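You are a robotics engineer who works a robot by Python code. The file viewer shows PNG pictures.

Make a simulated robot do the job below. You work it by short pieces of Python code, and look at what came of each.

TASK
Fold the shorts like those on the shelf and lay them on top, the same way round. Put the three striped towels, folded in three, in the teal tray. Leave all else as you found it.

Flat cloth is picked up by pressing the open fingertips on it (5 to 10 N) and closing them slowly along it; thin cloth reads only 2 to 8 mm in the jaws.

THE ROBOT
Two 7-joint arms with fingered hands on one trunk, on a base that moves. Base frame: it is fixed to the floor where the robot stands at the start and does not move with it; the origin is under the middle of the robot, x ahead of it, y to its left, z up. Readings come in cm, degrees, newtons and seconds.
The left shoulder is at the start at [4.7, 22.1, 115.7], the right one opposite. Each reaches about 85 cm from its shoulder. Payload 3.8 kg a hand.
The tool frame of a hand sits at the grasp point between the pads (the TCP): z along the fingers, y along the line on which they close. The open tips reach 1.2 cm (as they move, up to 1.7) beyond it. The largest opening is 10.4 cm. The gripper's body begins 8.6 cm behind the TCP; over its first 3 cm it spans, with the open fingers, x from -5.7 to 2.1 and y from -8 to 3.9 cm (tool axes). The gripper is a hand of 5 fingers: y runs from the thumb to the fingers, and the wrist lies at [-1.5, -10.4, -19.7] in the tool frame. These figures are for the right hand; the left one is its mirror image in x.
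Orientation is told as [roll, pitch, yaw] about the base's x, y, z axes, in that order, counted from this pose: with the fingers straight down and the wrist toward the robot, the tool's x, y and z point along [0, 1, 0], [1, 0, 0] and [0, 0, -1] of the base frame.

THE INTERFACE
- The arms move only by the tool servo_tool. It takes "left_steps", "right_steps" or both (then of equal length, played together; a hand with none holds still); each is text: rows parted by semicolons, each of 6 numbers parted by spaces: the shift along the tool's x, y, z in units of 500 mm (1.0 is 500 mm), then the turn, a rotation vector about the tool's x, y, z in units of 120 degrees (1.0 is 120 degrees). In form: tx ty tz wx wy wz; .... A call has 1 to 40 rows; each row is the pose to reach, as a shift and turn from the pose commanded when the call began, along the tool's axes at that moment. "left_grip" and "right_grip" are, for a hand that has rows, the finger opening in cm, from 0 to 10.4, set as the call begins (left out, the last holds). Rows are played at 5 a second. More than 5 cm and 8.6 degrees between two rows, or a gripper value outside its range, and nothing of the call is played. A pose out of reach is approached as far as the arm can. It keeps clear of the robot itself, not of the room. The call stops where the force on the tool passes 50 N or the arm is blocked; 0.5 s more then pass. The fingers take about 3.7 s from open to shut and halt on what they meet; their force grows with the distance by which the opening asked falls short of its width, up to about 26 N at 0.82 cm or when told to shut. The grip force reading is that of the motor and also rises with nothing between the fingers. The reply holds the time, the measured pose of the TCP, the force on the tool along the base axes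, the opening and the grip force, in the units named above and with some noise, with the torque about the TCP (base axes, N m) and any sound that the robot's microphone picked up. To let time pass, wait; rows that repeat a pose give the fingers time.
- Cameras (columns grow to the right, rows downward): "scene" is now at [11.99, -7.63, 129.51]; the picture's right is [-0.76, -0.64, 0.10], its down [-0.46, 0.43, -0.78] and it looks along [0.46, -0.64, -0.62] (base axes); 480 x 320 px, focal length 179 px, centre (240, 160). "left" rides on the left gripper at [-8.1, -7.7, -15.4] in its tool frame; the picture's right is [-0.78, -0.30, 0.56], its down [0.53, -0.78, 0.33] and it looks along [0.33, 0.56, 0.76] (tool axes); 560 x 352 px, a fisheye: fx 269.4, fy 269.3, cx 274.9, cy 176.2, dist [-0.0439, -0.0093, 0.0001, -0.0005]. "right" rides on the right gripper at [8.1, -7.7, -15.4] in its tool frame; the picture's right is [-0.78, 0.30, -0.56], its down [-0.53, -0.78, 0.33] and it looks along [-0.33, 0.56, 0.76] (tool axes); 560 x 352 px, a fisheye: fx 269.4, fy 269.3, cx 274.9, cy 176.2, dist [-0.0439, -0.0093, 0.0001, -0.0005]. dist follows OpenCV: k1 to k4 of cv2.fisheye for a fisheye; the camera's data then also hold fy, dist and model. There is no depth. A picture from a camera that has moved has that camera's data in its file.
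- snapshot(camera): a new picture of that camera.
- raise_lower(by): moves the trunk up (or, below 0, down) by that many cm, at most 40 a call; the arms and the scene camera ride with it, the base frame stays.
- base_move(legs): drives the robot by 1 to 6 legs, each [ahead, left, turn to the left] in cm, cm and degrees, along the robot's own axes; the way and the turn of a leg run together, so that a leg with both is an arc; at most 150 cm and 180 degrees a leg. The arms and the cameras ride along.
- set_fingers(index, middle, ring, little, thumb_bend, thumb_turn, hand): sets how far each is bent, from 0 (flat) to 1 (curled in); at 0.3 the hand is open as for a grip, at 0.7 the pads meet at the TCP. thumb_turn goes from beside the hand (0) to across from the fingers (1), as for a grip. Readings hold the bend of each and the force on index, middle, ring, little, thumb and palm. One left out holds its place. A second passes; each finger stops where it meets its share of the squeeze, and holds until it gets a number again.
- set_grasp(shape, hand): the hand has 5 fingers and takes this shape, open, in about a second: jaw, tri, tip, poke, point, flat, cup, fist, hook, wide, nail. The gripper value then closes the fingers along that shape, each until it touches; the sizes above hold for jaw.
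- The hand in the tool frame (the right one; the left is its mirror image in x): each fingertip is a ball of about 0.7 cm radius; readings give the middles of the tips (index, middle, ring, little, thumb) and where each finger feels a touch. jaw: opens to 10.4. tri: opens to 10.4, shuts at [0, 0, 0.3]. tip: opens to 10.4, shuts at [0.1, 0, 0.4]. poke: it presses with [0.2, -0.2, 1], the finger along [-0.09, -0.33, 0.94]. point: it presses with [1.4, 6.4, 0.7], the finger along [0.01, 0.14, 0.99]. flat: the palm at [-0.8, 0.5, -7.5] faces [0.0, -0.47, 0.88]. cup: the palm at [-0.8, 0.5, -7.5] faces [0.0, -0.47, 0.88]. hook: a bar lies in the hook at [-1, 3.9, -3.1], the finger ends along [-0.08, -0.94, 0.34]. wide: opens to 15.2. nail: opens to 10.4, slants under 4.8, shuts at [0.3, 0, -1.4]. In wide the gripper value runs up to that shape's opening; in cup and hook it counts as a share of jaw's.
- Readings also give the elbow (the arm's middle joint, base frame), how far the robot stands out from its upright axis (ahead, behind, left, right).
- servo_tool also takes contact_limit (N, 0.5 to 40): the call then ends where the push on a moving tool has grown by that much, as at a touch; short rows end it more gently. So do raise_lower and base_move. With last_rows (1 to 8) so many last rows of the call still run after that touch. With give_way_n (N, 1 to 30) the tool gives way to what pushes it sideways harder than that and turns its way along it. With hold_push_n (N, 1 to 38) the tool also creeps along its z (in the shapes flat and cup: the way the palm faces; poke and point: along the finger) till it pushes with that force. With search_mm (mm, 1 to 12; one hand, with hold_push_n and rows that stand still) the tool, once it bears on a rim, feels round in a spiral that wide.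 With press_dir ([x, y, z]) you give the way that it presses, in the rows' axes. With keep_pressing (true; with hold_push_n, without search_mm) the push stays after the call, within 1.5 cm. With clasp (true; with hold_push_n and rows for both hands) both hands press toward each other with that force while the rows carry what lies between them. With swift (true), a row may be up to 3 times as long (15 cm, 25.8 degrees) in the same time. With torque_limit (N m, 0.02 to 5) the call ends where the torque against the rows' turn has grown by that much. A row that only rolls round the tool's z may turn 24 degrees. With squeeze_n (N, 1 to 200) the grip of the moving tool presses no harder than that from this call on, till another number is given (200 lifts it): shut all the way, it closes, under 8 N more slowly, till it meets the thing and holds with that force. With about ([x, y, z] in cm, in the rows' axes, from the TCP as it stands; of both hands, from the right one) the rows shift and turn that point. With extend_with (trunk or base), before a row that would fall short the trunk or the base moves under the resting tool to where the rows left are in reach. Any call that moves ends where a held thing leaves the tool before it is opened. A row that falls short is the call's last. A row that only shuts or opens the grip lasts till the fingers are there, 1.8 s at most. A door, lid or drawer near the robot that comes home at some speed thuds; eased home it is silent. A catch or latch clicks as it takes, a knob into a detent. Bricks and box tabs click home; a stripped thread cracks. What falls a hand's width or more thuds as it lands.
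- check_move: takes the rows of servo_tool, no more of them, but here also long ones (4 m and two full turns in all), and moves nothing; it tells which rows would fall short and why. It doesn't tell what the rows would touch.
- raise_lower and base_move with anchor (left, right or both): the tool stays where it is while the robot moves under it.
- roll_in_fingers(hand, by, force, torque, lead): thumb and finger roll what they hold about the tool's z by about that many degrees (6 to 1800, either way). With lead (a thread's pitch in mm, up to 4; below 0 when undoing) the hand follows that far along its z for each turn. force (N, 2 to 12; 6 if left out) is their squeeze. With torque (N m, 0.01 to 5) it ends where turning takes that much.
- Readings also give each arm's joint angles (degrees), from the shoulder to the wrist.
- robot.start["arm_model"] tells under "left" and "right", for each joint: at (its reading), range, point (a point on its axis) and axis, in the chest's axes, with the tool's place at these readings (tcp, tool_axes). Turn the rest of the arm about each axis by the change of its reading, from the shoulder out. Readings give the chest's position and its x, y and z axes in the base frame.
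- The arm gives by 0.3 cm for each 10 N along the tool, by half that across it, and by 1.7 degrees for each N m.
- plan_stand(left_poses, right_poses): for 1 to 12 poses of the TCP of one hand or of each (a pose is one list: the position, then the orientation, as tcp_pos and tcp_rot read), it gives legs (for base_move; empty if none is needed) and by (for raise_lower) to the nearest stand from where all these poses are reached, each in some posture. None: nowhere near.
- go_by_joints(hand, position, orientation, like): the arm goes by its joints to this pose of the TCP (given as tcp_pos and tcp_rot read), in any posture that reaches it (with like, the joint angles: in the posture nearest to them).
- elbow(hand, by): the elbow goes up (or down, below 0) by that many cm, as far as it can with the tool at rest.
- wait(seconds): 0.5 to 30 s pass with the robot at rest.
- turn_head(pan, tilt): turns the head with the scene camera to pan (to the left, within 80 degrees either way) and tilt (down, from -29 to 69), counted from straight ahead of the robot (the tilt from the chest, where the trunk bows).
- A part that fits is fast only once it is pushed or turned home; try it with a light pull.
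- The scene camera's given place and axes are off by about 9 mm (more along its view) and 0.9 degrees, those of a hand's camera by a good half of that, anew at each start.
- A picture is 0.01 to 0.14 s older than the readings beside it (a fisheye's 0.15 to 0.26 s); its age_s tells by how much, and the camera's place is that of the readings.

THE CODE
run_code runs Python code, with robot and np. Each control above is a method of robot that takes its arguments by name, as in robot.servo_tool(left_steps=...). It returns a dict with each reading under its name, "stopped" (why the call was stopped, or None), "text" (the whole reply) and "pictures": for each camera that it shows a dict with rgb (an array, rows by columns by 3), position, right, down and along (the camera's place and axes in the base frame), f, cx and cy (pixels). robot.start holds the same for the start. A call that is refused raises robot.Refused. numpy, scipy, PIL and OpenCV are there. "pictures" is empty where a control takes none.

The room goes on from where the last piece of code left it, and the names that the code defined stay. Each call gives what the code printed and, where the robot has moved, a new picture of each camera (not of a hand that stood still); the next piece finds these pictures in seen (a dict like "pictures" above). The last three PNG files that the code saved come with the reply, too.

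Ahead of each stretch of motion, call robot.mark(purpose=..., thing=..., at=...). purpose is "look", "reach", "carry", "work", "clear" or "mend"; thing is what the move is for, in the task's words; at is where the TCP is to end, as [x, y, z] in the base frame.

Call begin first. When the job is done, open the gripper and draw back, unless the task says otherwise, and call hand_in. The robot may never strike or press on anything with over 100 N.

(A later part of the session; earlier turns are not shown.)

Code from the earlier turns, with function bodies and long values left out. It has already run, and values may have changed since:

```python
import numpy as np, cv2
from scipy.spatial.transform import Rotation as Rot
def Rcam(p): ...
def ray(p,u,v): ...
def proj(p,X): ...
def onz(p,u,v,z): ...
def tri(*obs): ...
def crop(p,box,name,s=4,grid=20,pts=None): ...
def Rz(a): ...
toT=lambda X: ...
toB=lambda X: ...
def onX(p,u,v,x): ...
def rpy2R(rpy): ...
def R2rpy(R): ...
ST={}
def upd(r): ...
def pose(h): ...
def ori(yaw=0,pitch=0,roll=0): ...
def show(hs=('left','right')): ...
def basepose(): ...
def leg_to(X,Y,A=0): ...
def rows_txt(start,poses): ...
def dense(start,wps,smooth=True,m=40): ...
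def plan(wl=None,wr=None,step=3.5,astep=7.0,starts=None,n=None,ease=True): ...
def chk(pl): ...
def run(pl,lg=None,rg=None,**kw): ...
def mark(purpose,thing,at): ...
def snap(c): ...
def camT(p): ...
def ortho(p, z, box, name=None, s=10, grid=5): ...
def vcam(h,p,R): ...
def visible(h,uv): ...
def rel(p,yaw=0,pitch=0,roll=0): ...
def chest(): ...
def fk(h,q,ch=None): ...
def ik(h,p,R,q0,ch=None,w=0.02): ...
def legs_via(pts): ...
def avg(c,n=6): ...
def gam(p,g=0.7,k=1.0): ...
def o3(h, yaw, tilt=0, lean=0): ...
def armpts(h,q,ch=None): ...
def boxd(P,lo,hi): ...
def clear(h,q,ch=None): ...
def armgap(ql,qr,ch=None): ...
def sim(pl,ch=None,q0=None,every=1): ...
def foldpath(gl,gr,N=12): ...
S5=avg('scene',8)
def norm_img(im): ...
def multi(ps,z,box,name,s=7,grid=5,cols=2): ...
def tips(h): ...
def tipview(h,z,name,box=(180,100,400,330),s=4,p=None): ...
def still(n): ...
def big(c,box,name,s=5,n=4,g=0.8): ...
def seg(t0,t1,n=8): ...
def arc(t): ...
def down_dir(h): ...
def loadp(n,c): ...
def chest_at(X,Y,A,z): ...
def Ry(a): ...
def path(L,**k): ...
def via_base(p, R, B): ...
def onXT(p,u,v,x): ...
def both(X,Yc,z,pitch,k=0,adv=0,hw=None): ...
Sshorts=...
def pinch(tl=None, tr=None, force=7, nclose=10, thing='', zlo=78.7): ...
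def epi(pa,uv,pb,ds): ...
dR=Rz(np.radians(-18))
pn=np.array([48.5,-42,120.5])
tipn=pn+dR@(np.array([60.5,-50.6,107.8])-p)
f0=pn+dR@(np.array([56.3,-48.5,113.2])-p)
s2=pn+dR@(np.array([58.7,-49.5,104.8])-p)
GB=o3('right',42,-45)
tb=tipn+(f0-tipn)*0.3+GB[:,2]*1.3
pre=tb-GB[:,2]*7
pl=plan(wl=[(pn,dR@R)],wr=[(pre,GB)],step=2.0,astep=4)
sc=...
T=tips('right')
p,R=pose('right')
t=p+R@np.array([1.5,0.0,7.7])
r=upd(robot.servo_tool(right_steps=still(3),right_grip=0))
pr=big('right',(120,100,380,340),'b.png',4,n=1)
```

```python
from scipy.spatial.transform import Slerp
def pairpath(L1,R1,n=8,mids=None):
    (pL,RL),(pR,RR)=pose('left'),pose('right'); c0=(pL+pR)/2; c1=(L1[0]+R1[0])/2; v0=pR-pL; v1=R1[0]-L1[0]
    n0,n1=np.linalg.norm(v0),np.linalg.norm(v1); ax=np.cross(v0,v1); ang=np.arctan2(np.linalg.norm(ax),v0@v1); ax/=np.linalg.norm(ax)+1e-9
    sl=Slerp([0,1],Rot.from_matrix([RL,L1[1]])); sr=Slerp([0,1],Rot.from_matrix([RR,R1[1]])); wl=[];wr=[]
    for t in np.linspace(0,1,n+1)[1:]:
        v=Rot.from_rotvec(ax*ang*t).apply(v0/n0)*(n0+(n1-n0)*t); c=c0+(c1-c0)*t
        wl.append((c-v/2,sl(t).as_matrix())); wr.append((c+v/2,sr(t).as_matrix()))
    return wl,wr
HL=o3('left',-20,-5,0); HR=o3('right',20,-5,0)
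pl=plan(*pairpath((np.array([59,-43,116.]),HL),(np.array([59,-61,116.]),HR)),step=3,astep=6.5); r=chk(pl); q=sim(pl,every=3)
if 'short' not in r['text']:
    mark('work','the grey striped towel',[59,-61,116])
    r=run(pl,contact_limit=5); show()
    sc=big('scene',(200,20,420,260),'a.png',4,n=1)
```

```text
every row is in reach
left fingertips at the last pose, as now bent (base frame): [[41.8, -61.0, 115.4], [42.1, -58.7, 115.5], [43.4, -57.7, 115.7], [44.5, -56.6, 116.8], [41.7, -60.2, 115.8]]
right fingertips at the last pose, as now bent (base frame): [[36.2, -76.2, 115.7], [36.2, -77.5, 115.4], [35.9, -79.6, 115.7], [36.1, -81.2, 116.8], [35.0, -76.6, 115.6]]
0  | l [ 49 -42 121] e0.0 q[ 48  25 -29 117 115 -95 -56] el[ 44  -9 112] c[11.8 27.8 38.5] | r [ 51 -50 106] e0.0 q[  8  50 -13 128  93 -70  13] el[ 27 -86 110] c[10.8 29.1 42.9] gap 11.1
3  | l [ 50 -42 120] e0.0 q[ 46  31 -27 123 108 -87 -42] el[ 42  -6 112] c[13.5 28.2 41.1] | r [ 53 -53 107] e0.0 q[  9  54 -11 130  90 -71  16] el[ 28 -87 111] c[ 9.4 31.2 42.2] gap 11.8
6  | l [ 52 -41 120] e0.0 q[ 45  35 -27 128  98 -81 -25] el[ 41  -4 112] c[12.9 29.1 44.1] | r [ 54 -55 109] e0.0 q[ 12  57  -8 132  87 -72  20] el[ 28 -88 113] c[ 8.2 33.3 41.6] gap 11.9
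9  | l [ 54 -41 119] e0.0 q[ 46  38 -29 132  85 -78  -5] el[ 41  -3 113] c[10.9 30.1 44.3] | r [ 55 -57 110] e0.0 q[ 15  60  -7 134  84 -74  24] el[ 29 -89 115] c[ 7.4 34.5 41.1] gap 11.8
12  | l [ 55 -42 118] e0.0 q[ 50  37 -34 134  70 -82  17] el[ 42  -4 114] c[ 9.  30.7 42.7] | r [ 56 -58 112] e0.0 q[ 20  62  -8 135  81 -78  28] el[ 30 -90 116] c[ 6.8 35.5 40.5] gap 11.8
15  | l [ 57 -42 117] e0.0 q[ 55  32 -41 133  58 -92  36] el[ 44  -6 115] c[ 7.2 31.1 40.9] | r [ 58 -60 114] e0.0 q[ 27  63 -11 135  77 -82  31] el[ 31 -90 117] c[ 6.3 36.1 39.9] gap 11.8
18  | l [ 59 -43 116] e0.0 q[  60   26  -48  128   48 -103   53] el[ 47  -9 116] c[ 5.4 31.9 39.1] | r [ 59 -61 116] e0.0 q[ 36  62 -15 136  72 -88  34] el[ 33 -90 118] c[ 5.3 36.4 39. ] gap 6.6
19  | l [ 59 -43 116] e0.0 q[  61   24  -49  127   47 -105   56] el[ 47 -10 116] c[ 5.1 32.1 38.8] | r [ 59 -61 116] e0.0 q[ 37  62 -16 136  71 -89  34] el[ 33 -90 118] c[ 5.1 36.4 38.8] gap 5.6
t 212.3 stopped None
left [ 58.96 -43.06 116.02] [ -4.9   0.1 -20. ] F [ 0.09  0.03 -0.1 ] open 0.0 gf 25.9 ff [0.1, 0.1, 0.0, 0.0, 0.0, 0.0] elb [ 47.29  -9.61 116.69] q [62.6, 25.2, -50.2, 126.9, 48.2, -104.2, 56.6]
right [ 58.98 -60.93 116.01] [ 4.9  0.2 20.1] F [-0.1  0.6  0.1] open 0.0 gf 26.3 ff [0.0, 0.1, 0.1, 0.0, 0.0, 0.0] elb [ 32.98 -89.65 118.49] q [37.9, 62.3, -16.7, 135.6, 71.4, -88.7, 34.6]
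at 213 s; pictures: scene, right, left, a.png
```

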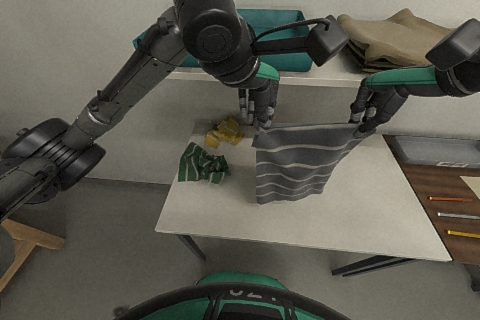

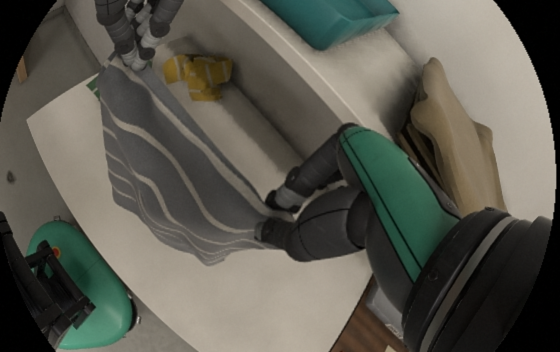

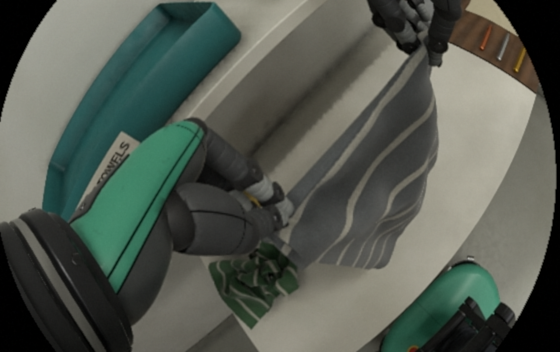

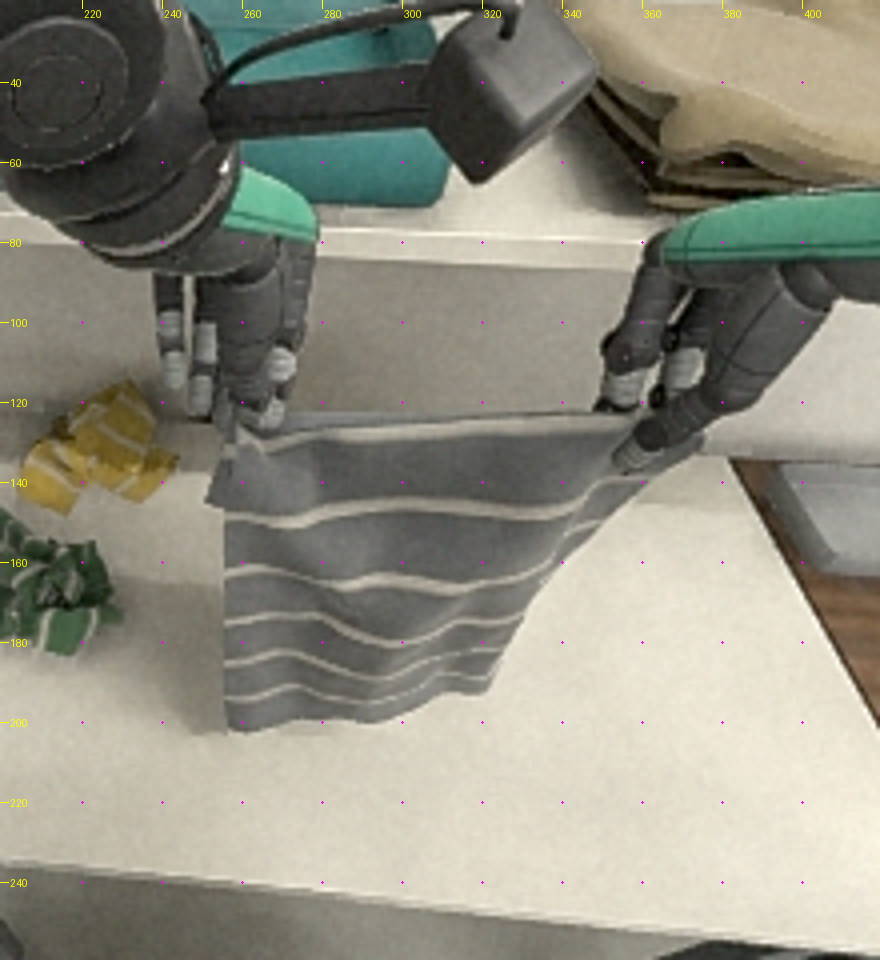

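```python
pr=avg('right',1); pl_=avg('left',1); sc=avg('scene',1)
print(tri((sc,257,202),(pr,113,200)),tri((sc,321,192),(pr,210,265),(pl_,385,266)))
def pair(X,Yc,z,pitch=0,yaw=20,hw=9.25,tilt=-5,dz=0):
    return (np.array([X,Yc+hw,z-0.15+dz]),Ry(pitch)@o3('left',-yaw,tilt,0)),(np.array([X,Yc-hw,z+0.15-dz]),Ry(pitch)@o3('right',yaw,tilt,0))
def ppath(L,**k):
    A=[pair(*a,**k) for a in L]; return [a for a,b in A],[b for a,b in A]
pl=plan(*ppath([(55,-50,114,3,32),(55.5,-49.5,111.5,3,32),(61,-49.5,106,0,28),(70,-49.5,96,-8,22),(80,-49.5,86,-15,20),(85,-49.5,81.2,-18,20)]),step=2.4); r=chk(pl); q=sim(pl,every=2)
```

```text
(array([ 55.48, -44.42,  87.31]), [0.08, 0.08]) (array([ 50.65, -53.37, 113.93]), [4.66, 7.1, 7.08])
every row is in reach
left fingertips at the last pose, as now bent (base frame): [[67.5, -67.0, 80.6], [67.7, -64.8, 80.6], [69.0, -63.7, 81.0], [69.6, -62.5, 82.2], [67.3, -66.1, 80.8]]
right fingertips at the last pose, as now bent (base frame): [[61.7, -82.6, 81.1], [61.8, -83.9, 81.1], [61.4, -86.1, 81.4], [61.2, -87.5, 82.7], [60.6, -83.2, 80.8]]
0  | l [ 58 -43 116] e0.0 q[  61   27  -49  129   50 -103   55] el[ 47  -9 116] c[ 6.  32.3 39.7] | r [ 58 -61 116] e0.0 q[ 36  63 -16 136  73 -88  33] el[ 32 -90 118] c[ 6.  36.7 39.7] gap 6.6
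2  | l [ 55 -41 113] e0.0 q[ 54  34 -46 134  56 -97  47] el[ 44  -5 115] c[ 8.7 30.9 42.4] | r [ 55 -59 113] e0.0 q[ 29  64 -13 139  78 -84  26] el[ 31 -90 118] c[ 8.7 36.8 42.4] gap 10.3
4  | l [ 58 -40 109] e0.0 q[ 50  36 -49 132  50 -91  44] el[ 42  -4 113] c[ 6.4 30.  40. ] | r [ 58 -59 110] e0.0 q[ 26  62 -18 136  69 -79  25] el[ 31 -90 116] c[ 6.4 35.3 40. ] gap 9.7
6  | l [ 61 -40 106] e0.0 q[ 48  36 -52 126  43 -85  42] el[ 42  -5 112] c[ 4.2 29.1 36.7] | r [ 61 -59 106] e0.0 q[ 26  58 -23 131  60 -75  23] el[ 31 -88 115] c[ 4.  33.  36.7] gap 8.9
8  | l [ 64 -40 102] e0.0 q[ 45  36 -54 121  36 -78  41] el[ 41  -5 111] c[ 4.4 28.2 33.7] | r [ 64 -59 103] e0.0 q[ 24  55 -27 126  52 -70  22] el[ 32 -87 113] c[ 4.2 29.4 33.7] gap 8.2
10  | l [ 67 -40  99] e0.0 q[ 43  34 -57 114  30 -71  41] el[ 41  -6 110] c[ 5.  25.5 30.7] | r [ 67 -59  99] e0.0 q[ 23  51 -30 119  45 -64  21] el[ 32 -86 111] c[ 4.8 25.8 30.7] gap 7.4
12  | l [ 71 -40  95] e0.0 q[ 42  32 -58 106  24 -63  41] el[ 40  -7 109] c[ 5.8 21.8 27.6] | r [ 71 -59  96] e0.0 q[ 23  46 -33 111  39 -57  20] el[ 32 -84 109] c[ 5.6 22.1 27.6] gap 6.8
14  | l [ 74 -40  92] e0.0 q[ 42  29 -60  96  20 -55  40] el[ 41  -8 109] c[ 6.7 18.4 24.4] | r [ 74 -59  92] e0.0 q[ 25  41 -35 102  36 -50  16] el[ 34 -82 108] c[ 6.5 18.7 24.4] gap 6.5
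16  | l [ 77 -40  89] e0.0 q[ 42  24 -60  85  17 -47  40] el[ 41 -10 108] c[ 8.1 14.9 21.2] | r [ 77 -59  89] e0.0 q[ 27  36 -37  91  34 -43  13] el[ 35 -80 107] c[ 7.9 15.2 21.2] gap 6.3
18  | l [ 81 -40  85] e0.0 q[ 43  19 -61  71  14 -38  39] el[ 42 -13 108] c[10.7 11.4 17.9] | r [ 81 -59  85] e0.0 q[ 31  31 -40  78  34 -35   8] el[ 37 -77 107] c[10.4 11.7 17.9] gap 6.1
20  | l [ 84 -40  82] e0.0 q[ 46  11 -62  53  13 -26  38] el[ 44 -17 108] c[14.   8.  14.6] | r [ 84 -59  82] e0.0 q[ 36  25 -43  61  40 -25   0] el[ 40 -75 107] c[13.7  8.3 14.6] gap 6.1
21  | l [ 85 -40  81] e0.0 q[ 47   9 -62  47  13 -23  37] el[ 44 -18 109] c[15.   7.1 13.8] | r [ 85 -59  81] e0.0 q[ 38  23 -45  56  43 -22  -3] el[ 41 -74 107] c[14.7  7.4 13.8] gap 6.1
at 214 s; pictures: scene
```

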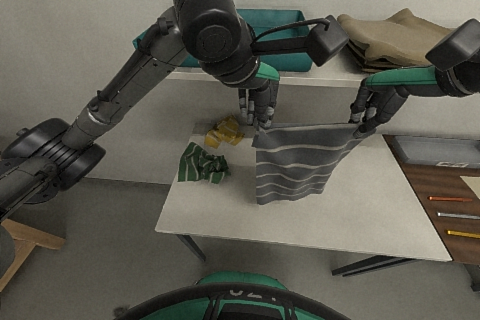

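```python
pl=plan(*ppath([(54.5,-50,112,3,32),(54.5,-49.5,109.3,3,32),(60,-49.5,104.3,0,28),(70,-49.5,94,-8,22),(79,-49.5,85.3,-14,20),(84.5,-49.5,81.0,-15,20)]),step=2.2); r=chk(pl)
if 'short' not in r['text']:
    mark('work','the grey striped towel',[84.5,-58.7,81])
    r=run(pl); show()
    sc=avg('scene',3); ortho(gam(sc,0.9,1.5),78.4,(42,104,-75,-25),'a.png',s=14)
    pr=big('right',(0,0,400,352),'b.png',3,n=2)
```

```text
every row is in reach
left fingertips at the last pose, as now bent (base frame): [[67.0, -66.9, 80.4], [67.2, -64.6, 80.4], [68.5, -63.6, 80.8], [69.2, -62.4, 82.0], [66.8, -66.0, 80.6]]
right fingertips at the last pose, as now bent (base frame): [[61.2, -82.5, 80.9], [61.3, -83.8, 80.8], [61.0, -85.9, 81.2], [60.8, -87.4, 82.5], [60.1, -83.0, 80.6]]
t 219.0 stopped None
left [ 84.56 -40.45  80.76] [  0.2 -14.  -21.1] F [ 0.19 -0.25  0.1 ] open 0.0 gf 26.3 ff [0.1, 0.0, 0.1, 0.0, 0.0, 0.1] elb [ 44.58 -18.29 109.19] q [48.4, 8.6, -63.7, 46.2, 21.1, -24.3, 32.3]
right [ 84.67 -58.7   81.25] [ -0.3 -14.4  20.7] F [-0.1  0.6  0.2] open 0.0 gf 25.8 ff [0.0, 0.0, 0.1, 0.0, 0.1, 0.0] elb [ 40.75 -73.43 107.43] q [38.6, 22.3, -43.3, 55.7, 44.3, -25.5, -5.0]
at 219 s; pictures: scene, right, left, a.png, b.png
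```

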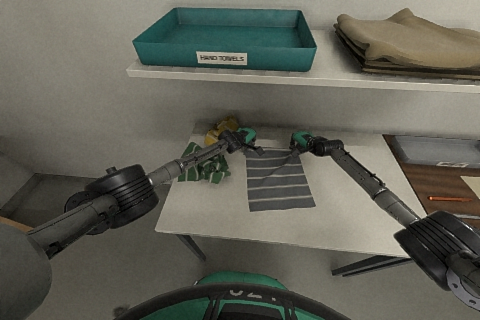

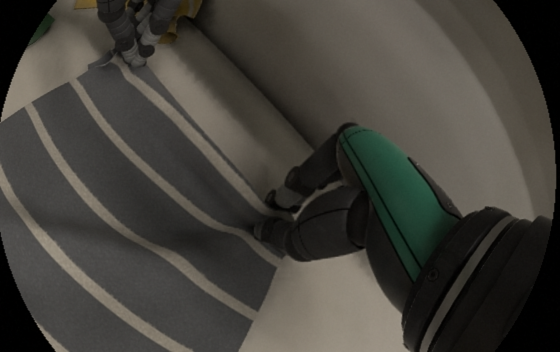

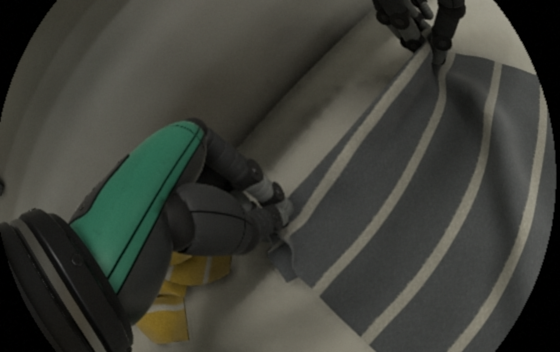

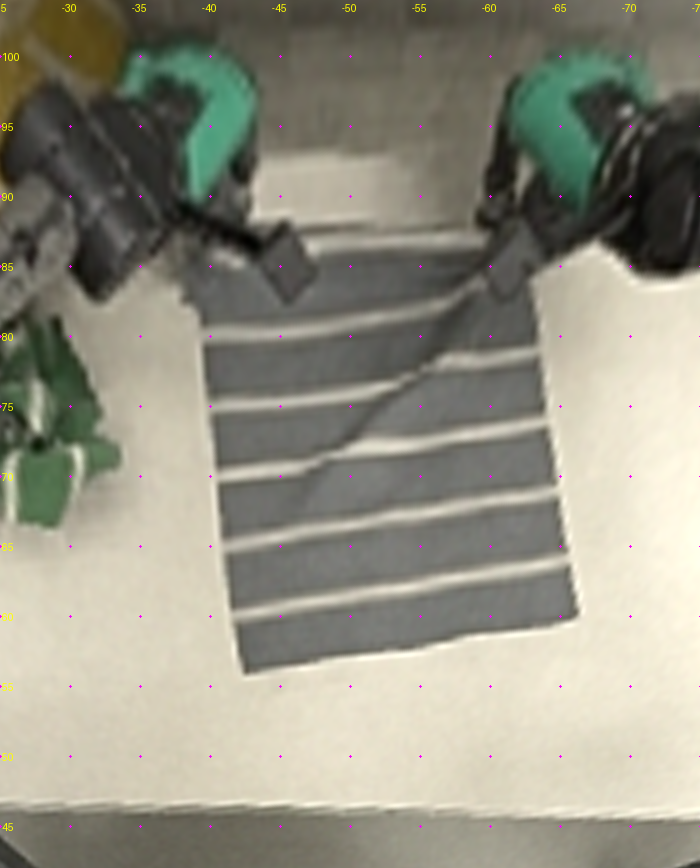

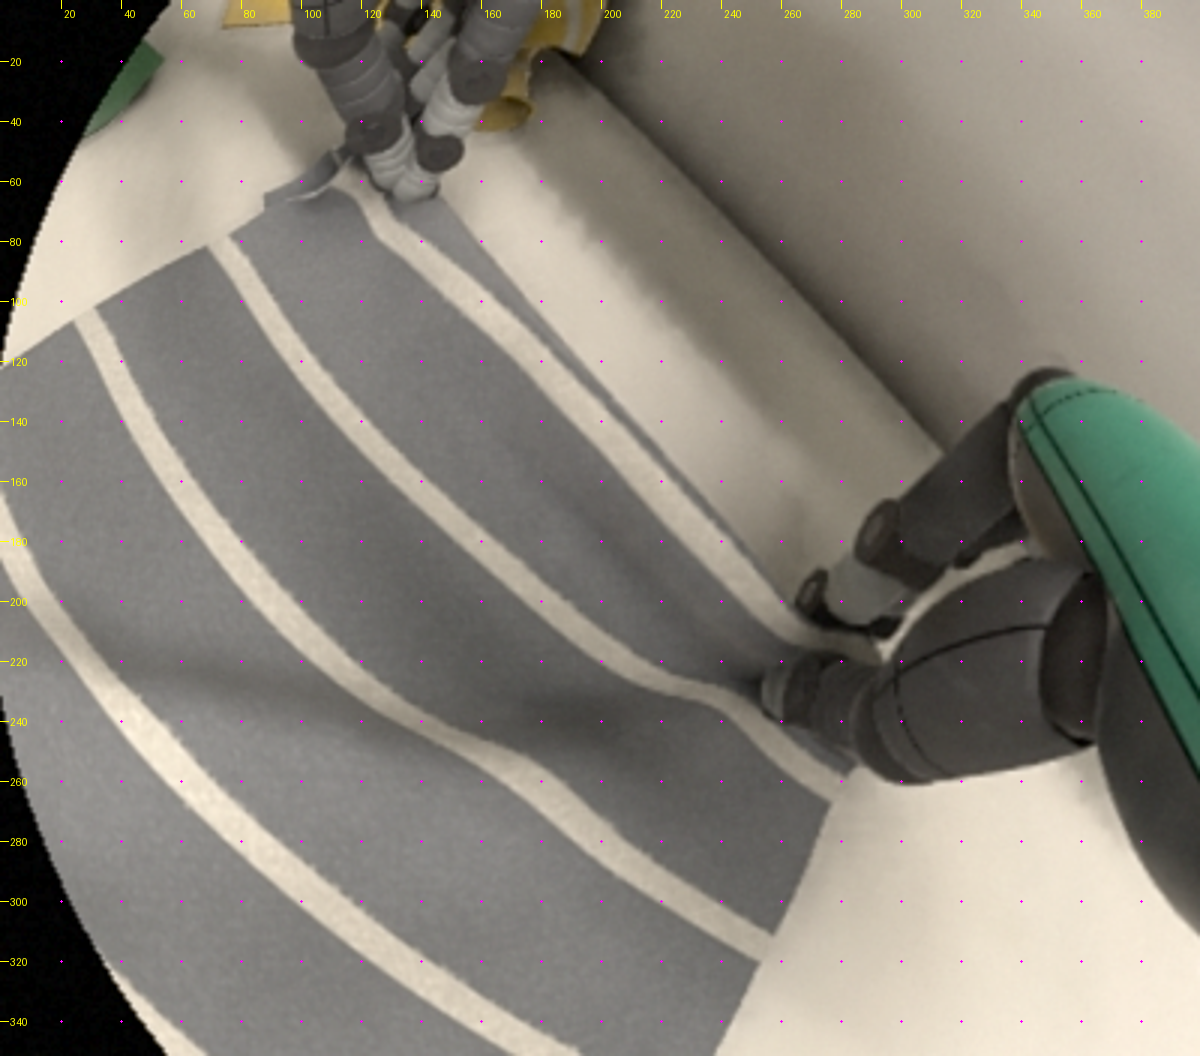

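```python
(pL,RL),(pR,RR)=pose('left'),pose('right')
mark('clear','the grey striped towel',pR+[0,0,4])
r=upd(robot.servo_tool(left_steps=still(4),right_steps=still(4),left_grip=5.8,right_grip=5.8))
def third(cl,cr,a,hw,z,yaw=18):
    cl=np.array(cl,float); cr=np.array(cr,float); v=(cl-cr)/np.linalg.norm(cl-cr); u=np.array([v[1],-v[0]]); c=(cl+cr)/2+u*a; ang=np.degrees(np.arctan2(u[1],u[0]))
    return (np.append(c+v*hw,z-0.15),o3('left',ang-yaw,-5,1)),(np.append(c-v*hw,z+0.15),o3('right',ang+yaw,-5,1.5)),ang
A,B,ang=third([56.0,-42.1],[59.8,-66.0],11.9,8.9,83.5); print(A[0],B[0],ang)
pl=plan(wl=[(pL+[-0.5,0,4.5],RL),A],wr=[(pR+[-0.5,0,4.5],RR),B],step=2.5); r=chk(pl)
mark('reach','the grey striped towel',B[0])
r=run(pl); show()
sc=avg('scene',3); pr=avg('right',2); pl_=avg('left',2); multi([sc,pr,pl_],78.4,(50,100,-72,-34),'a.png',s=12,cols=3)
```

```text
[ 68.25 -43.39  83.35] [ 71.05 -60.97  83.65] 9.034168781898167
every row is in reach
left fingertips at the last pose, as now bent (base frame): [[53.3, -65.5, 83.1], [54.1, -64.0, 82.9], [54.9, -62.6, 83.2], [55.9, -61.1, 84.2], [47.1, -61.5, 83.0]]
right fingertips at the last pose, as now bent (base frame): [[50.8, -79.6, 83.4], [51.0, -81.3, 83.3], [51.3, -83.0, 83.5], [51.7, -84.5, 84.6], [43.6, -81.2, 83.3]]
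t 223.7 stopped None
left [ 68.32 -43.35  83.42] [-5.1 -1.  -8.6] F [ 0.19  0.38 -0.1 ] open 5.85 gf 0.0 ff [0.0, 0.1, 0.0, 0.0, 0.0, 0.0] elb [ 38.39 -12.27 104.9 ] q [33.0, 20.4, -61.2, 91.2, 9.5, -62.4, 56.0]
right [ 71.02 -61.    83.64] [ 4.8 -1.4 26.9] F [-0.16  0.16  0.2 ] open 5.71 gf 0.0 ff [0.0, 0.0, 0.0, 0.0, 0.1, 0.0] elb [ 33.36 -82.76 108.51] q [25.4, 43.2, -41.6, 90.5, 51.1, -45.2, 2.5]
at 224 s; pictures: scene, right, left, _t.png, a.png
```

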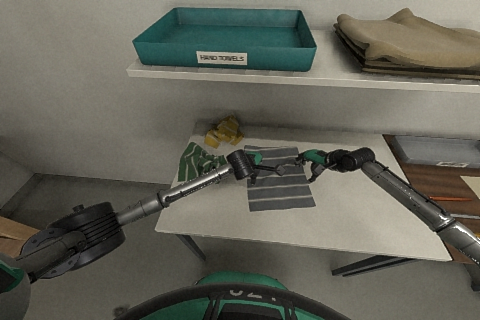

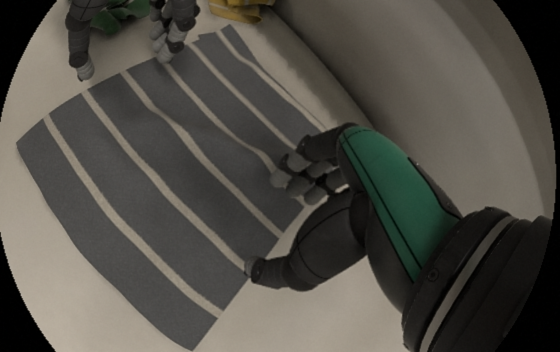

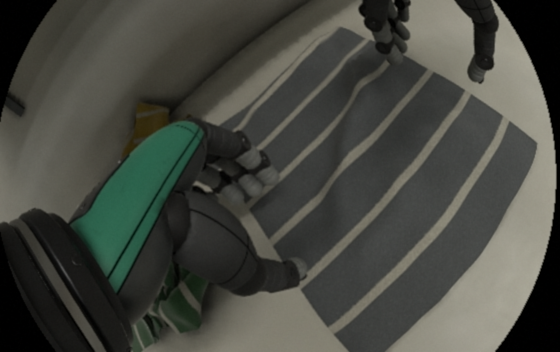

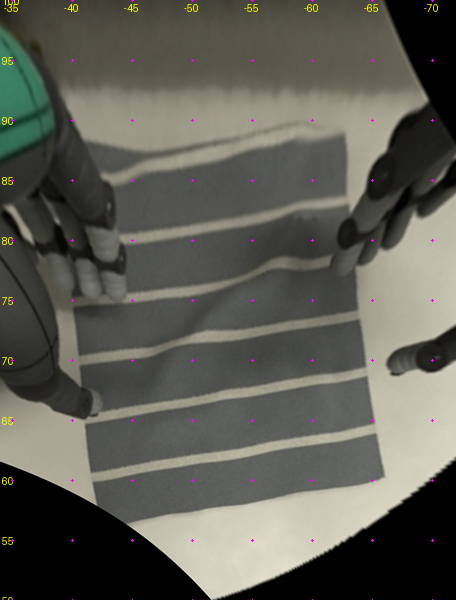

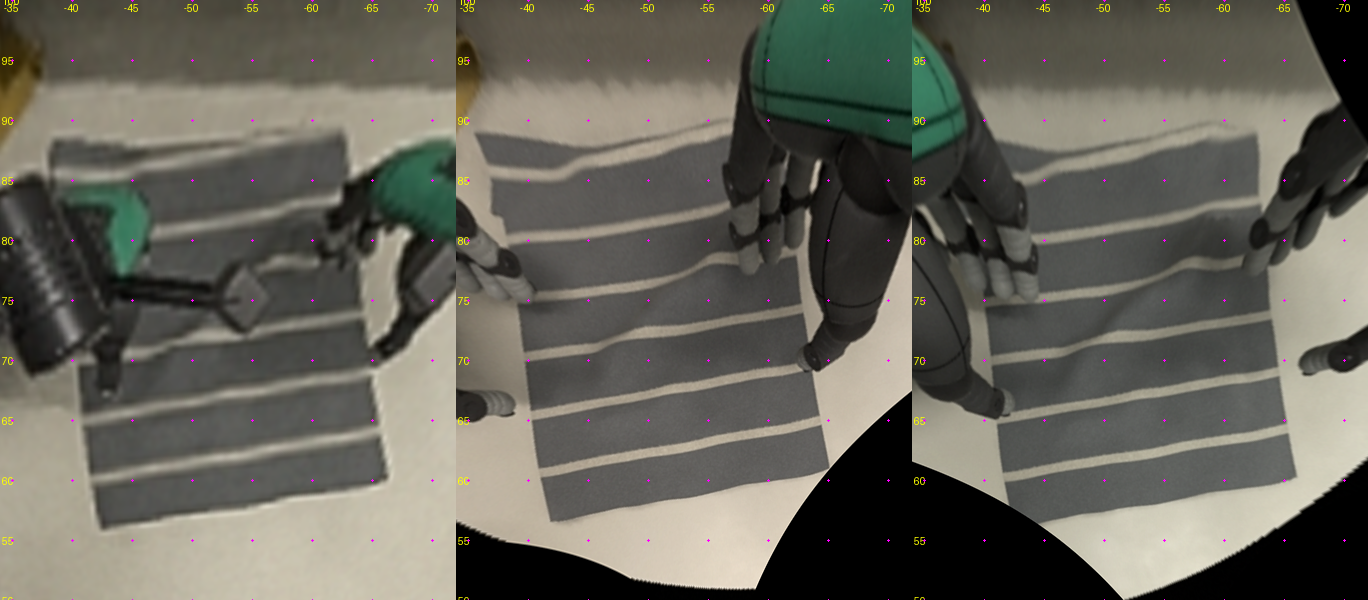

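```python
A=(np.array([68.5,-43.3]),o3('left',9-20,-5,1)); B=(np.array([72.1,-60.3]),o3('right',9+20,-5,1.5))
pinch(tl=A,tr=B,force=7,nclose=12,thing='the grey striped towel')
print(ST['left_fingertips'],ST['right_fingertips'])
(pL,RL),(pR,RR)=pose('left'),pose('right')
mark('carry','the grey striped towel',pR+[-1,0,7])
r=run(plan(wl=[(pL+[0,0,2],RL),(pL+[-1,0,7],RL)],wr=[(pR+[0,0,2],RR),(pR+[-1,0,7],RR)],step=1.6)); show()
pr=big('right',(0,0,400,352),'b.png',3,n=1); pl_=big('left',(160,0,560,352),'c.png',3,n=1)
```

```text
t 227.5 stopped None
left [ 68.47 -43.32  79.03] [ -5.   -0.7 -11.1] F [0.22 0.6  6.  ] open 5.83 gf 0.0 ff [0.0, 0.0, 0.0, 0.1, 0.1, 0.1] elb [ 37.96 -13.25 104.41] q [31.8, 18.4, -62.3, 83.0, 9.0, -54.4, 53.6]
right [ 72.14 -60.23  79.49] [ 5.1 -1.6 28.9] F [-0.51 -0.07  6.  ] open 5.73 gf 0.1 ff [0.0, 0.0, 0.0, 0.0, 0.0, 0.0] elb [ 34.65 -80.39 107.2 ] q [27.2, 37.6, -43.9, 79.6, 54.4, -40.4, -6.3]
t 232.6 stopped None
left [ 68.45 -43.47  79.03] [ -5.2  -1.  -11.1] F [ 0.45 -1.01  6.6 ] open 0.0 gf 25.9 ff [0.0, 0.1, 0.1, 0.0, 0.0, 0.1] elb [ 37.89 -13.29 104.3 ] q [31.6, 18.4, -62.3, 83.0, 8.6, -54.0, 53.9]
right [ 72.11 -60.15  79.54] [ 5.3 -1.6 28.9] F [-1.75  1.09  8.  ] open 0.0 gf 26.1 ff [0.0, 0.0, 0.0, 0.1, 0.0, 0.0] elb [ 34.78 -80.37 107.2 ] q [27.3, 37.5, -43.9, 79.6, 54.6, -40.5, -6.4]
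[[-0.76, 0.24, 0.39], [1.13, 0.26, 0.32], [2.71, -0.07, 0.0], [4.29, 0.24, -1.23], [-0.07, -1.05, 0.36]] [[0.75, 0.42, 0.45], [-0.99, 0.35, 0.45], [-2.78, 0.12, 0.13], [-4.1, 0.13, -1.18], [0.12, -0.8, 0.36]]
t 234.4 stopped None
left [ 67.49 -43.4   85.62] [ -5.1  -1.  -11. ] F [ 0.13 -0.69 -0.4 ] open 0.0 gf 26.4 ff [0.0, 0.1, 0.1, 0.0, 0.0, 0.0] elb [ 38.13 -11.51 105.  ] q [32.5, 21.8, -59.6, 96.1, 11.4, -65.1, 52.7]
right [ 71.1  -60.22  86.13] [ 5.3 -1.3 29. ] F [-0.39  1.13  0.1 ] open 0.0 gf 26.4 ff [0.0, 0.1, 0.0, 0.0, 0.1, 0.0] elb [ 33.85 -83.   109.  ] q [27.1, 43.8, -40.9, 93.0, 53.4, -48.6, 1.4]
at 234 s; pictures: scene, right, left, b.png, c.png
```

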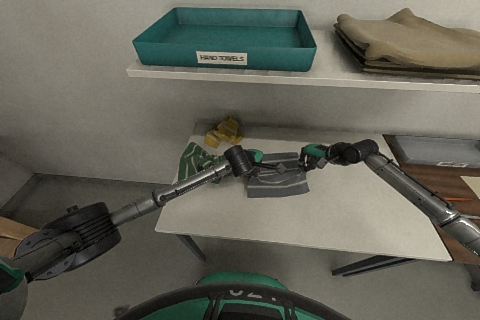

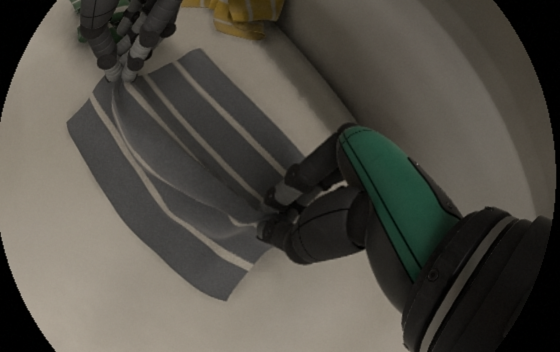

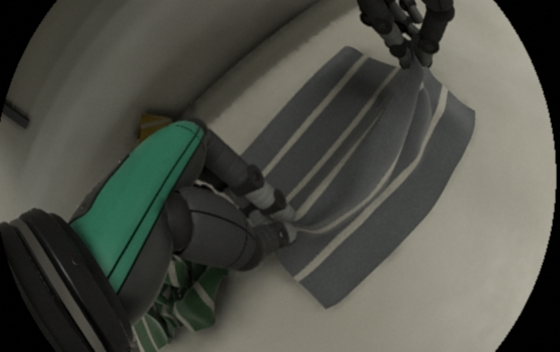

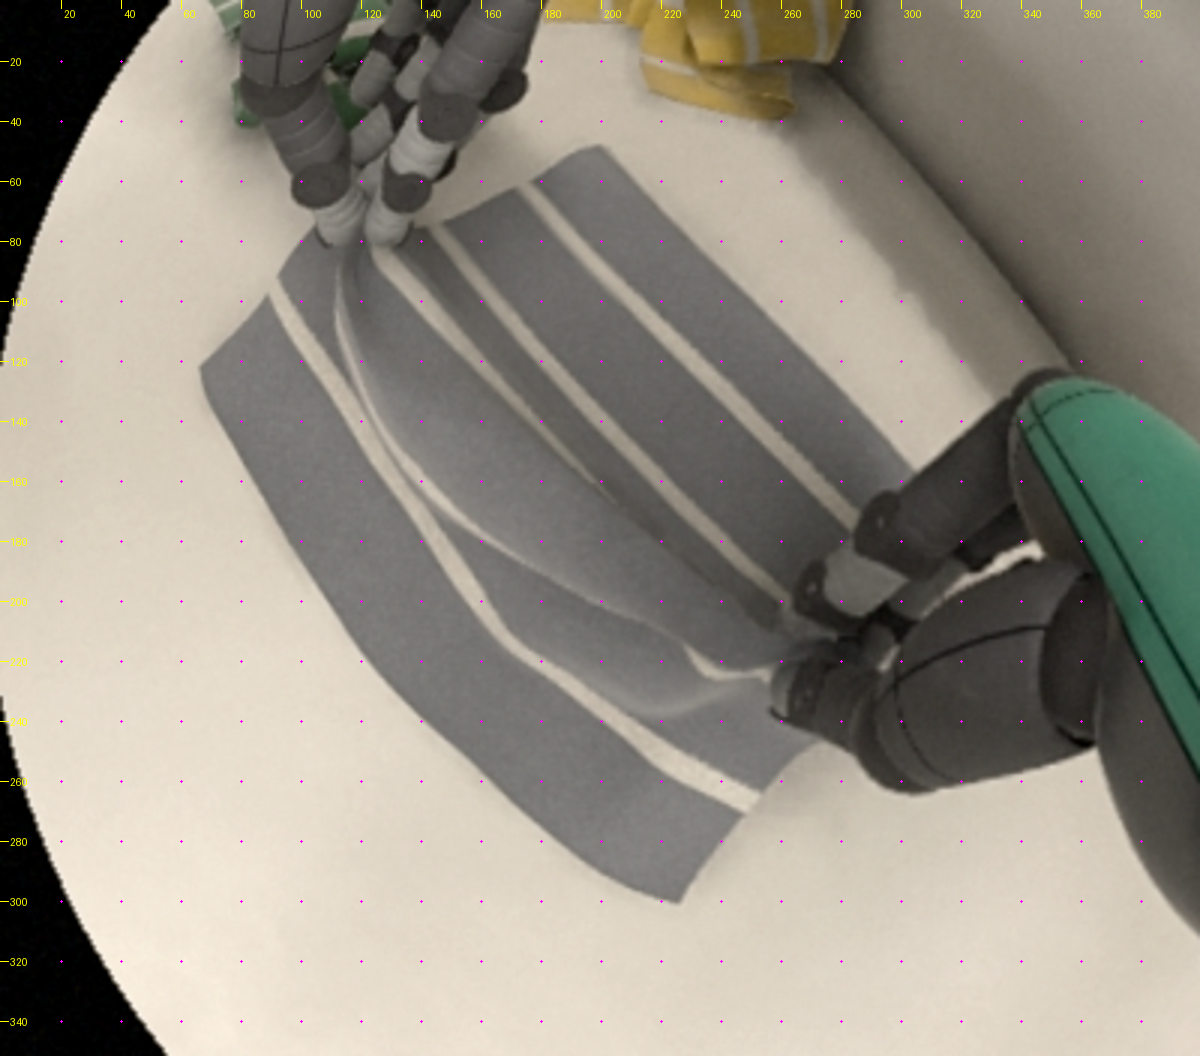

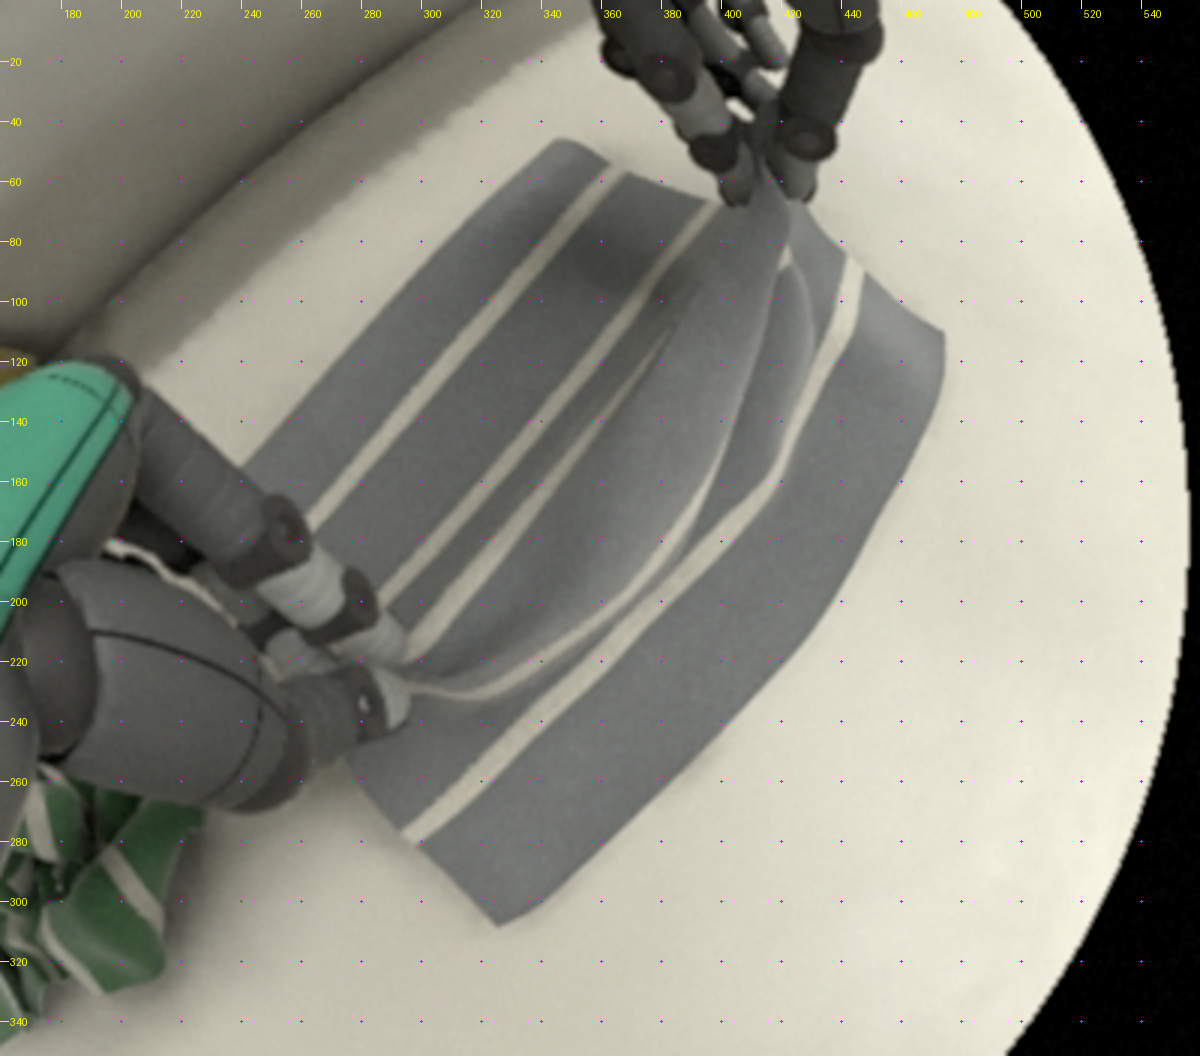

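```python
scT=avg('scene',4)
crop(gam(scT,0.8,1.3),(120,0,330,90),'a.png',6,10); crop(gam(S5,0.8,1.3),(60,75,250,160),'b.png',7,10); crop(gam(Sshorts,0.8,1.3),(5,110,195,185),'c.png',7,10)
HWt=8.6
pl=plan(*ppath([(64,-48,99,-3,20),(62.5,-43,111,-8,20),(62,-39,126,-20,20),(62.5,-36,141,-30,20),(66,-35,151.5,-35,20),(74,-34.5,152,-38,20)],hw=HWt),step=3.5); r=chk(pl); q=sim(pl,every=3)
```

```text
every row is in reach
left fingertips at the last pose, as now bent (base frame): [[61.3, -49.3, 151.5], [62.4, -47.9, 151.9], [63.0, -46.3, 152.1], [63.5, -44.9, 153.5], [60.9, -48.0, 150.9]]
right fingertips at the last pose, as now bent (base frame): [[56.3, -64.2, 151.9], [56.3, -65.9, 152.2], [55.7, -67.6, 152.5], [55.1, -68.9, 153.8], [55.1, -64.9, 151.4]]
0  | l [ 67 -43  87] e0.0 q[ 33  23 -59  99  13 -67  52] el[ 38 -11 105] c[12.2 13.9 30.9] | r [ 70 -60  88] e0.0 q[ 26  45 -40  97  51 -50   6] el[ 33 -84 109] c[ 7.9 14.4 27.5] gap 5.1
3  | l [ 65 -40  96] e0.0 q[ 36  32 -55 116  23 -75  46] el[ 38  -6 108] c[ 8.4 22.7 33.2] | r [ 66 -57  96] e0.0 q[ 23  51 -35 120  42 -63  27] el[ 32 -86 111] c[ 7.3 23.1 32.4] gap 4.8
6  | l [ 63 -37 105] e0.0 q[ 40  39 -47 129  33 -83  44] el[ 39  -3 111] c[ 3.5 28.3 34.9] | r [ 63 -54 105] e0.0 q[ 31  48 -34 132  41 -79  36] el[ 34 -85 111] c[ 3.4 29.4 34.9] gap 4.8
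9  | l [ 62 -33 115] e0.0 q[ 47  44 -37 136  43 -91  43] el[ 40  -1 114] c[ 2.3 31.8 36. ] | r [ 62 -51 115] e0.0 q[ 45  40 -34 136  42 -93  41] el[ 40 -82 113] c[ 2.3 29.5 36. ] gap 4.8
12  | l [ 62 -31 125] e0.0 q[ 57  44 -28 138  52 -97  41] el[ 42  -1 118] c[ 6.2 35.3 36.8] | r [ 62 -48 125] e0.0 q[  61   31  -35  135   43 -104   43] el[ 46 -78 117] c[ 6.4 33.3 36.8] gap 4.8
15  | l [ 62 -29 135] e0.0 q[  71   42  -23  132   58 -102   36] el[ 44  -1 123] c[14.9 39.7 36.9] | r [ 62 -46 135] e0.0 q[  78   23  -35  127   44 -110   42] el[ 50 -74 124] c[14.  40.  36.9] gap 4.8
18  | l [ 64 -27 144] e0.0 q[  86   38  -23  119   59 -104   29] el[ 46  -3 129] c[19.4 44.9 35.9] | r [ 64 -44 145] e0.0 q[  92   16  -35  113   43 -109   37] el[ 51 -71 131] c[15.3 46.4 35.9] gap 4.8
21  | l [ 69 -26 152] e0.0 q[ 96  33 -27 101  55 -98  20] el[ 47  -5 133] c[19.6 47.7 30.9] | r [ 69 -43 152] e0.0 q[ 101   13  -36   95   41 -100   29] el[ 50 -69 135] c[18.1 48.6 30.9] gap 4.8
23  | l [ 74 -26 152] e0.0 q[ 95  31 -29  94  51 -90  14] el[ 48  -6 133] c[18.9 47.5 25.9] | r [ 74 -43 152] e0.0 q[101  11 -38  86  38 -92  25] el[ 51 -68 135] c[18.  48.6 25.9] gap 4.8
at 234 s; pictures: scene, a.png, b.png, c.png
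```

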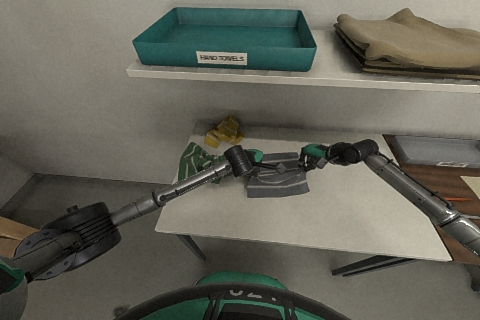

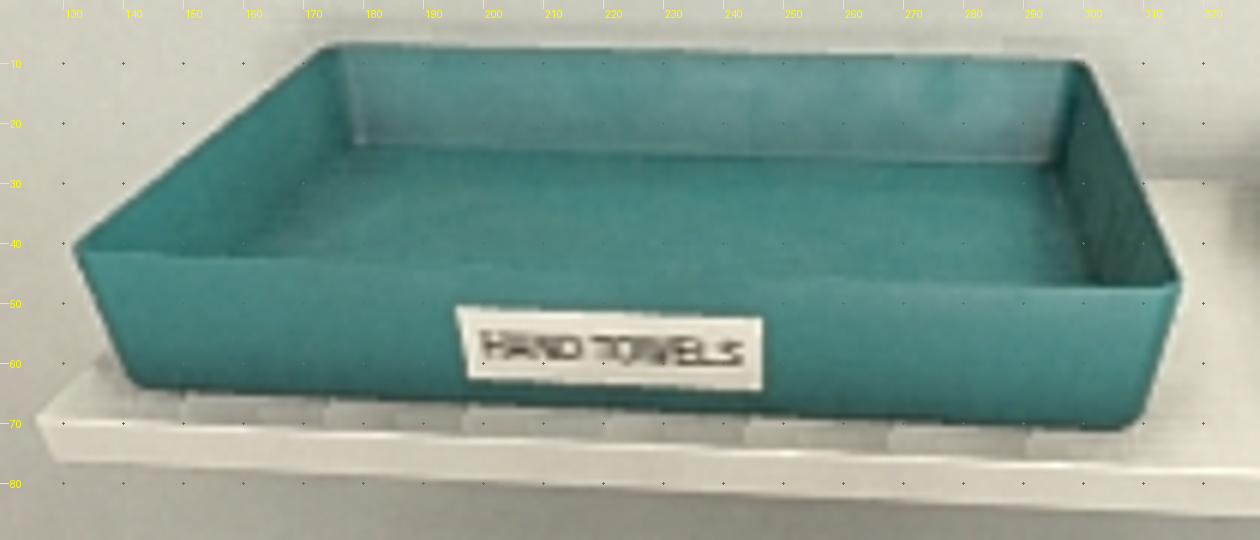

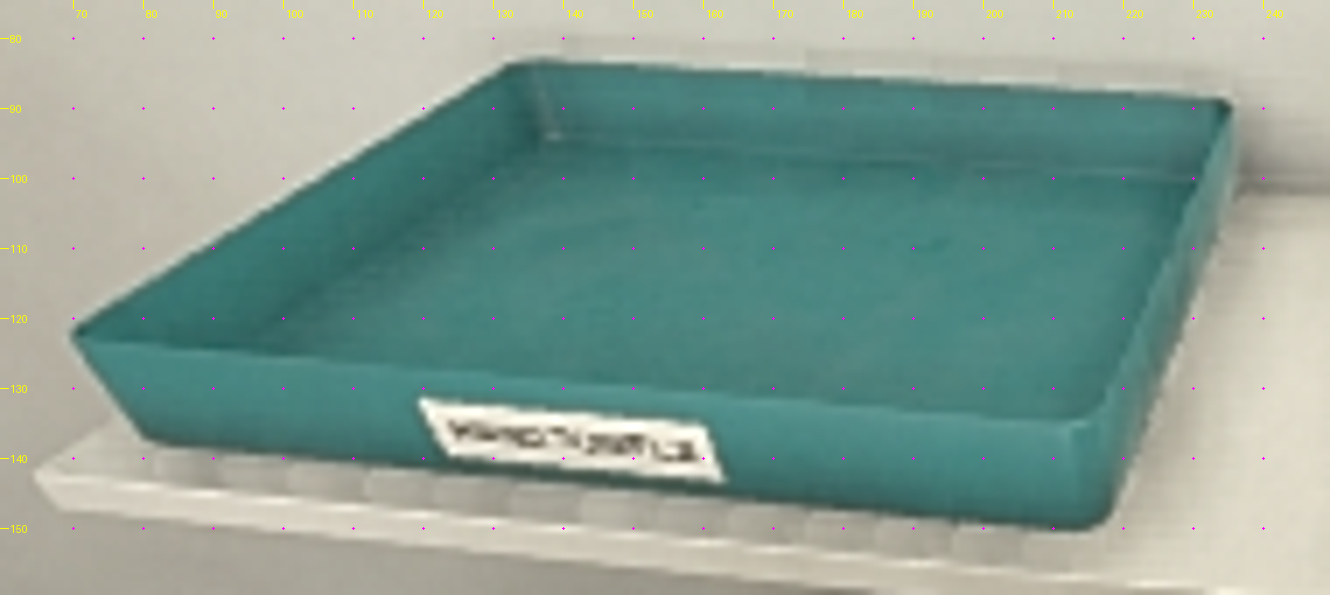

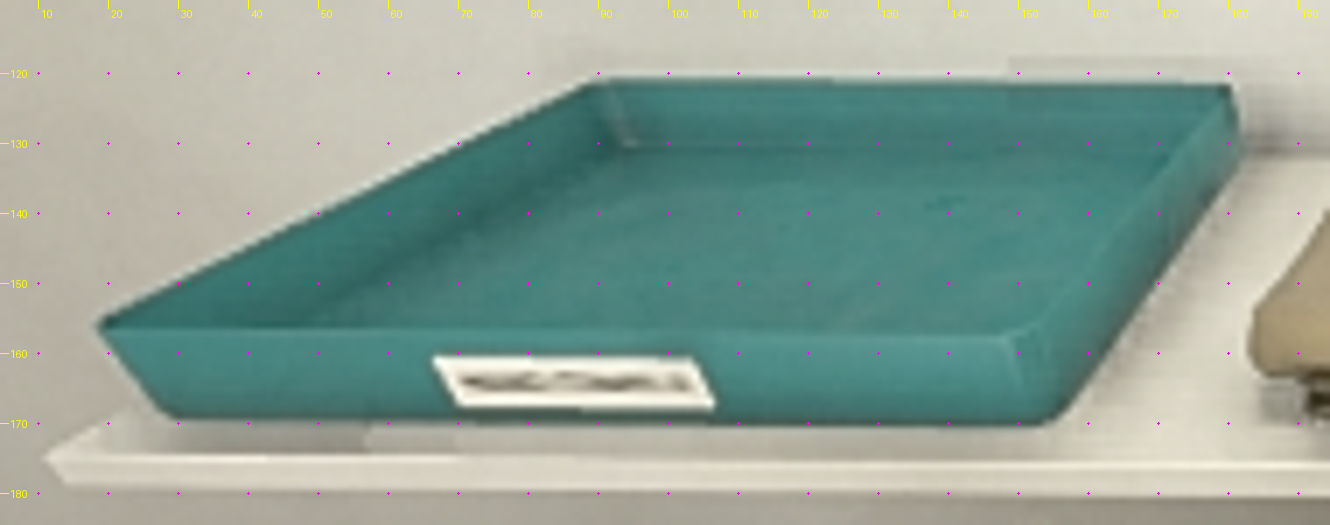

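```python
F={'FL':[(scT,131.5,41),(S5,69.5,122.5),(Sshorts,18,156.5)],'FR':[(scT,316.5,47.3),(S5,215,135),(Sshorts,150,157.5)],
'BL':[(scT,174,6.5),(S5,133.5,83),(Sshorts,89.5,120.7)],'BR':[(scT,300.5,9.7),(S5,235.5,89),(Sshorts,180.5,121.7)],
'floorBL':[(scT,179.3,23.3),(S5,138.5,94),(Sshorts,94,130.2)],'shelfFL':[(scT,125.5,69.3),(S5,64,142.3),(Sshorts,10.7,174.7)]}
for k,v in F.items(): print(k,*tri(*v))
pl=plan(*ppath([(63.5,-48,99,-3,20),(61.5,-43,111,-8,20),(61.3,-39,126,-20,20),(62,-36,141,-30,20),(65,-35,151.5,-33,20),(74,-34.5,152,-35,20)],hw=HWt),step=3.5); r=chk(pl)
if 'short' not in r['text']:
    mark('carry','the grey striped towel',[74,-43,152])
    r=run(pl); show()
    r=upd(robot.turn_head(pan=8,tilt=18))
    sc=big('scene',(140,20,360,240),'a.png',5,n=1); pr=big('right',(0,0,400,352),'b.png',3,n=1); pl_=big('left',(160,0,560,352),'c.png',3,n=1)
```

```text
FL [ 72.32 -14.19 125.61] [0.18, 0.09, 0.19]
FR [ 71.38 -53.27 125.85] [0.13, 0.15, 0.21]
BL [101.69 -14.23 125.76] [0.11, 0.08, 0.03]
BR [100.67 -53.69 125.77] [0.11, 0.04, 0.11]
floorBL [101.03 -14.96 121.69] [0.02, 0.11, 0.09]
shelfFL [ 69.88 -11.4  120.72] [0.07, 0.05, 0.11]
every row is in reach
left fingertips at the last pose, as now bent (base frame): [[61.3, -49.3, 151.5], [62.4, -47.9, 151.9], [63.0, -46.3, 152.1], [63.6, -45.0, 153.4], [60.8, -48.0, 151.0]]
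right fingertips at the last pose, as now bent (base frame): [[56.3, -64.2, 151.9], [56.3, -65.9, 152.2], [55.8, -67.6, 152.4], [55.1, -68.9, 153.8], [55.1, -64.8, 151.4]]
t 239.9 stopped None
left [ 73.91 -25.88 151.82] [  8.4 -32.7 -23.7] F [ 0.36 -1.67  0.5 ] open 0.0 gf 26.3 ff [0.0, 0.0, 0.0, 0.0, 0.0, 0.0] elb [ 47.64  -5.93 133.8 ] q [98.8, 31.9, -32.2, 90.4, 54.3, -91.4, 15.4]
right [ 73.83 -43.1  152.16] [ -8.4 -32.8  23.6] F [-0.14  1.64  0.  ] open 0.0 gf 26.3 ff [0.0, 0.0, 0.0, 0.0, 0.0, 0.1] elb [ 49.05 -70.58 138.49] q [108.8, 16.7, -47.7, 83.4, 49.2, -88.1, 30.2]
at 243 s; pictures: scene, right, left, a.png, b.png, c.png
```

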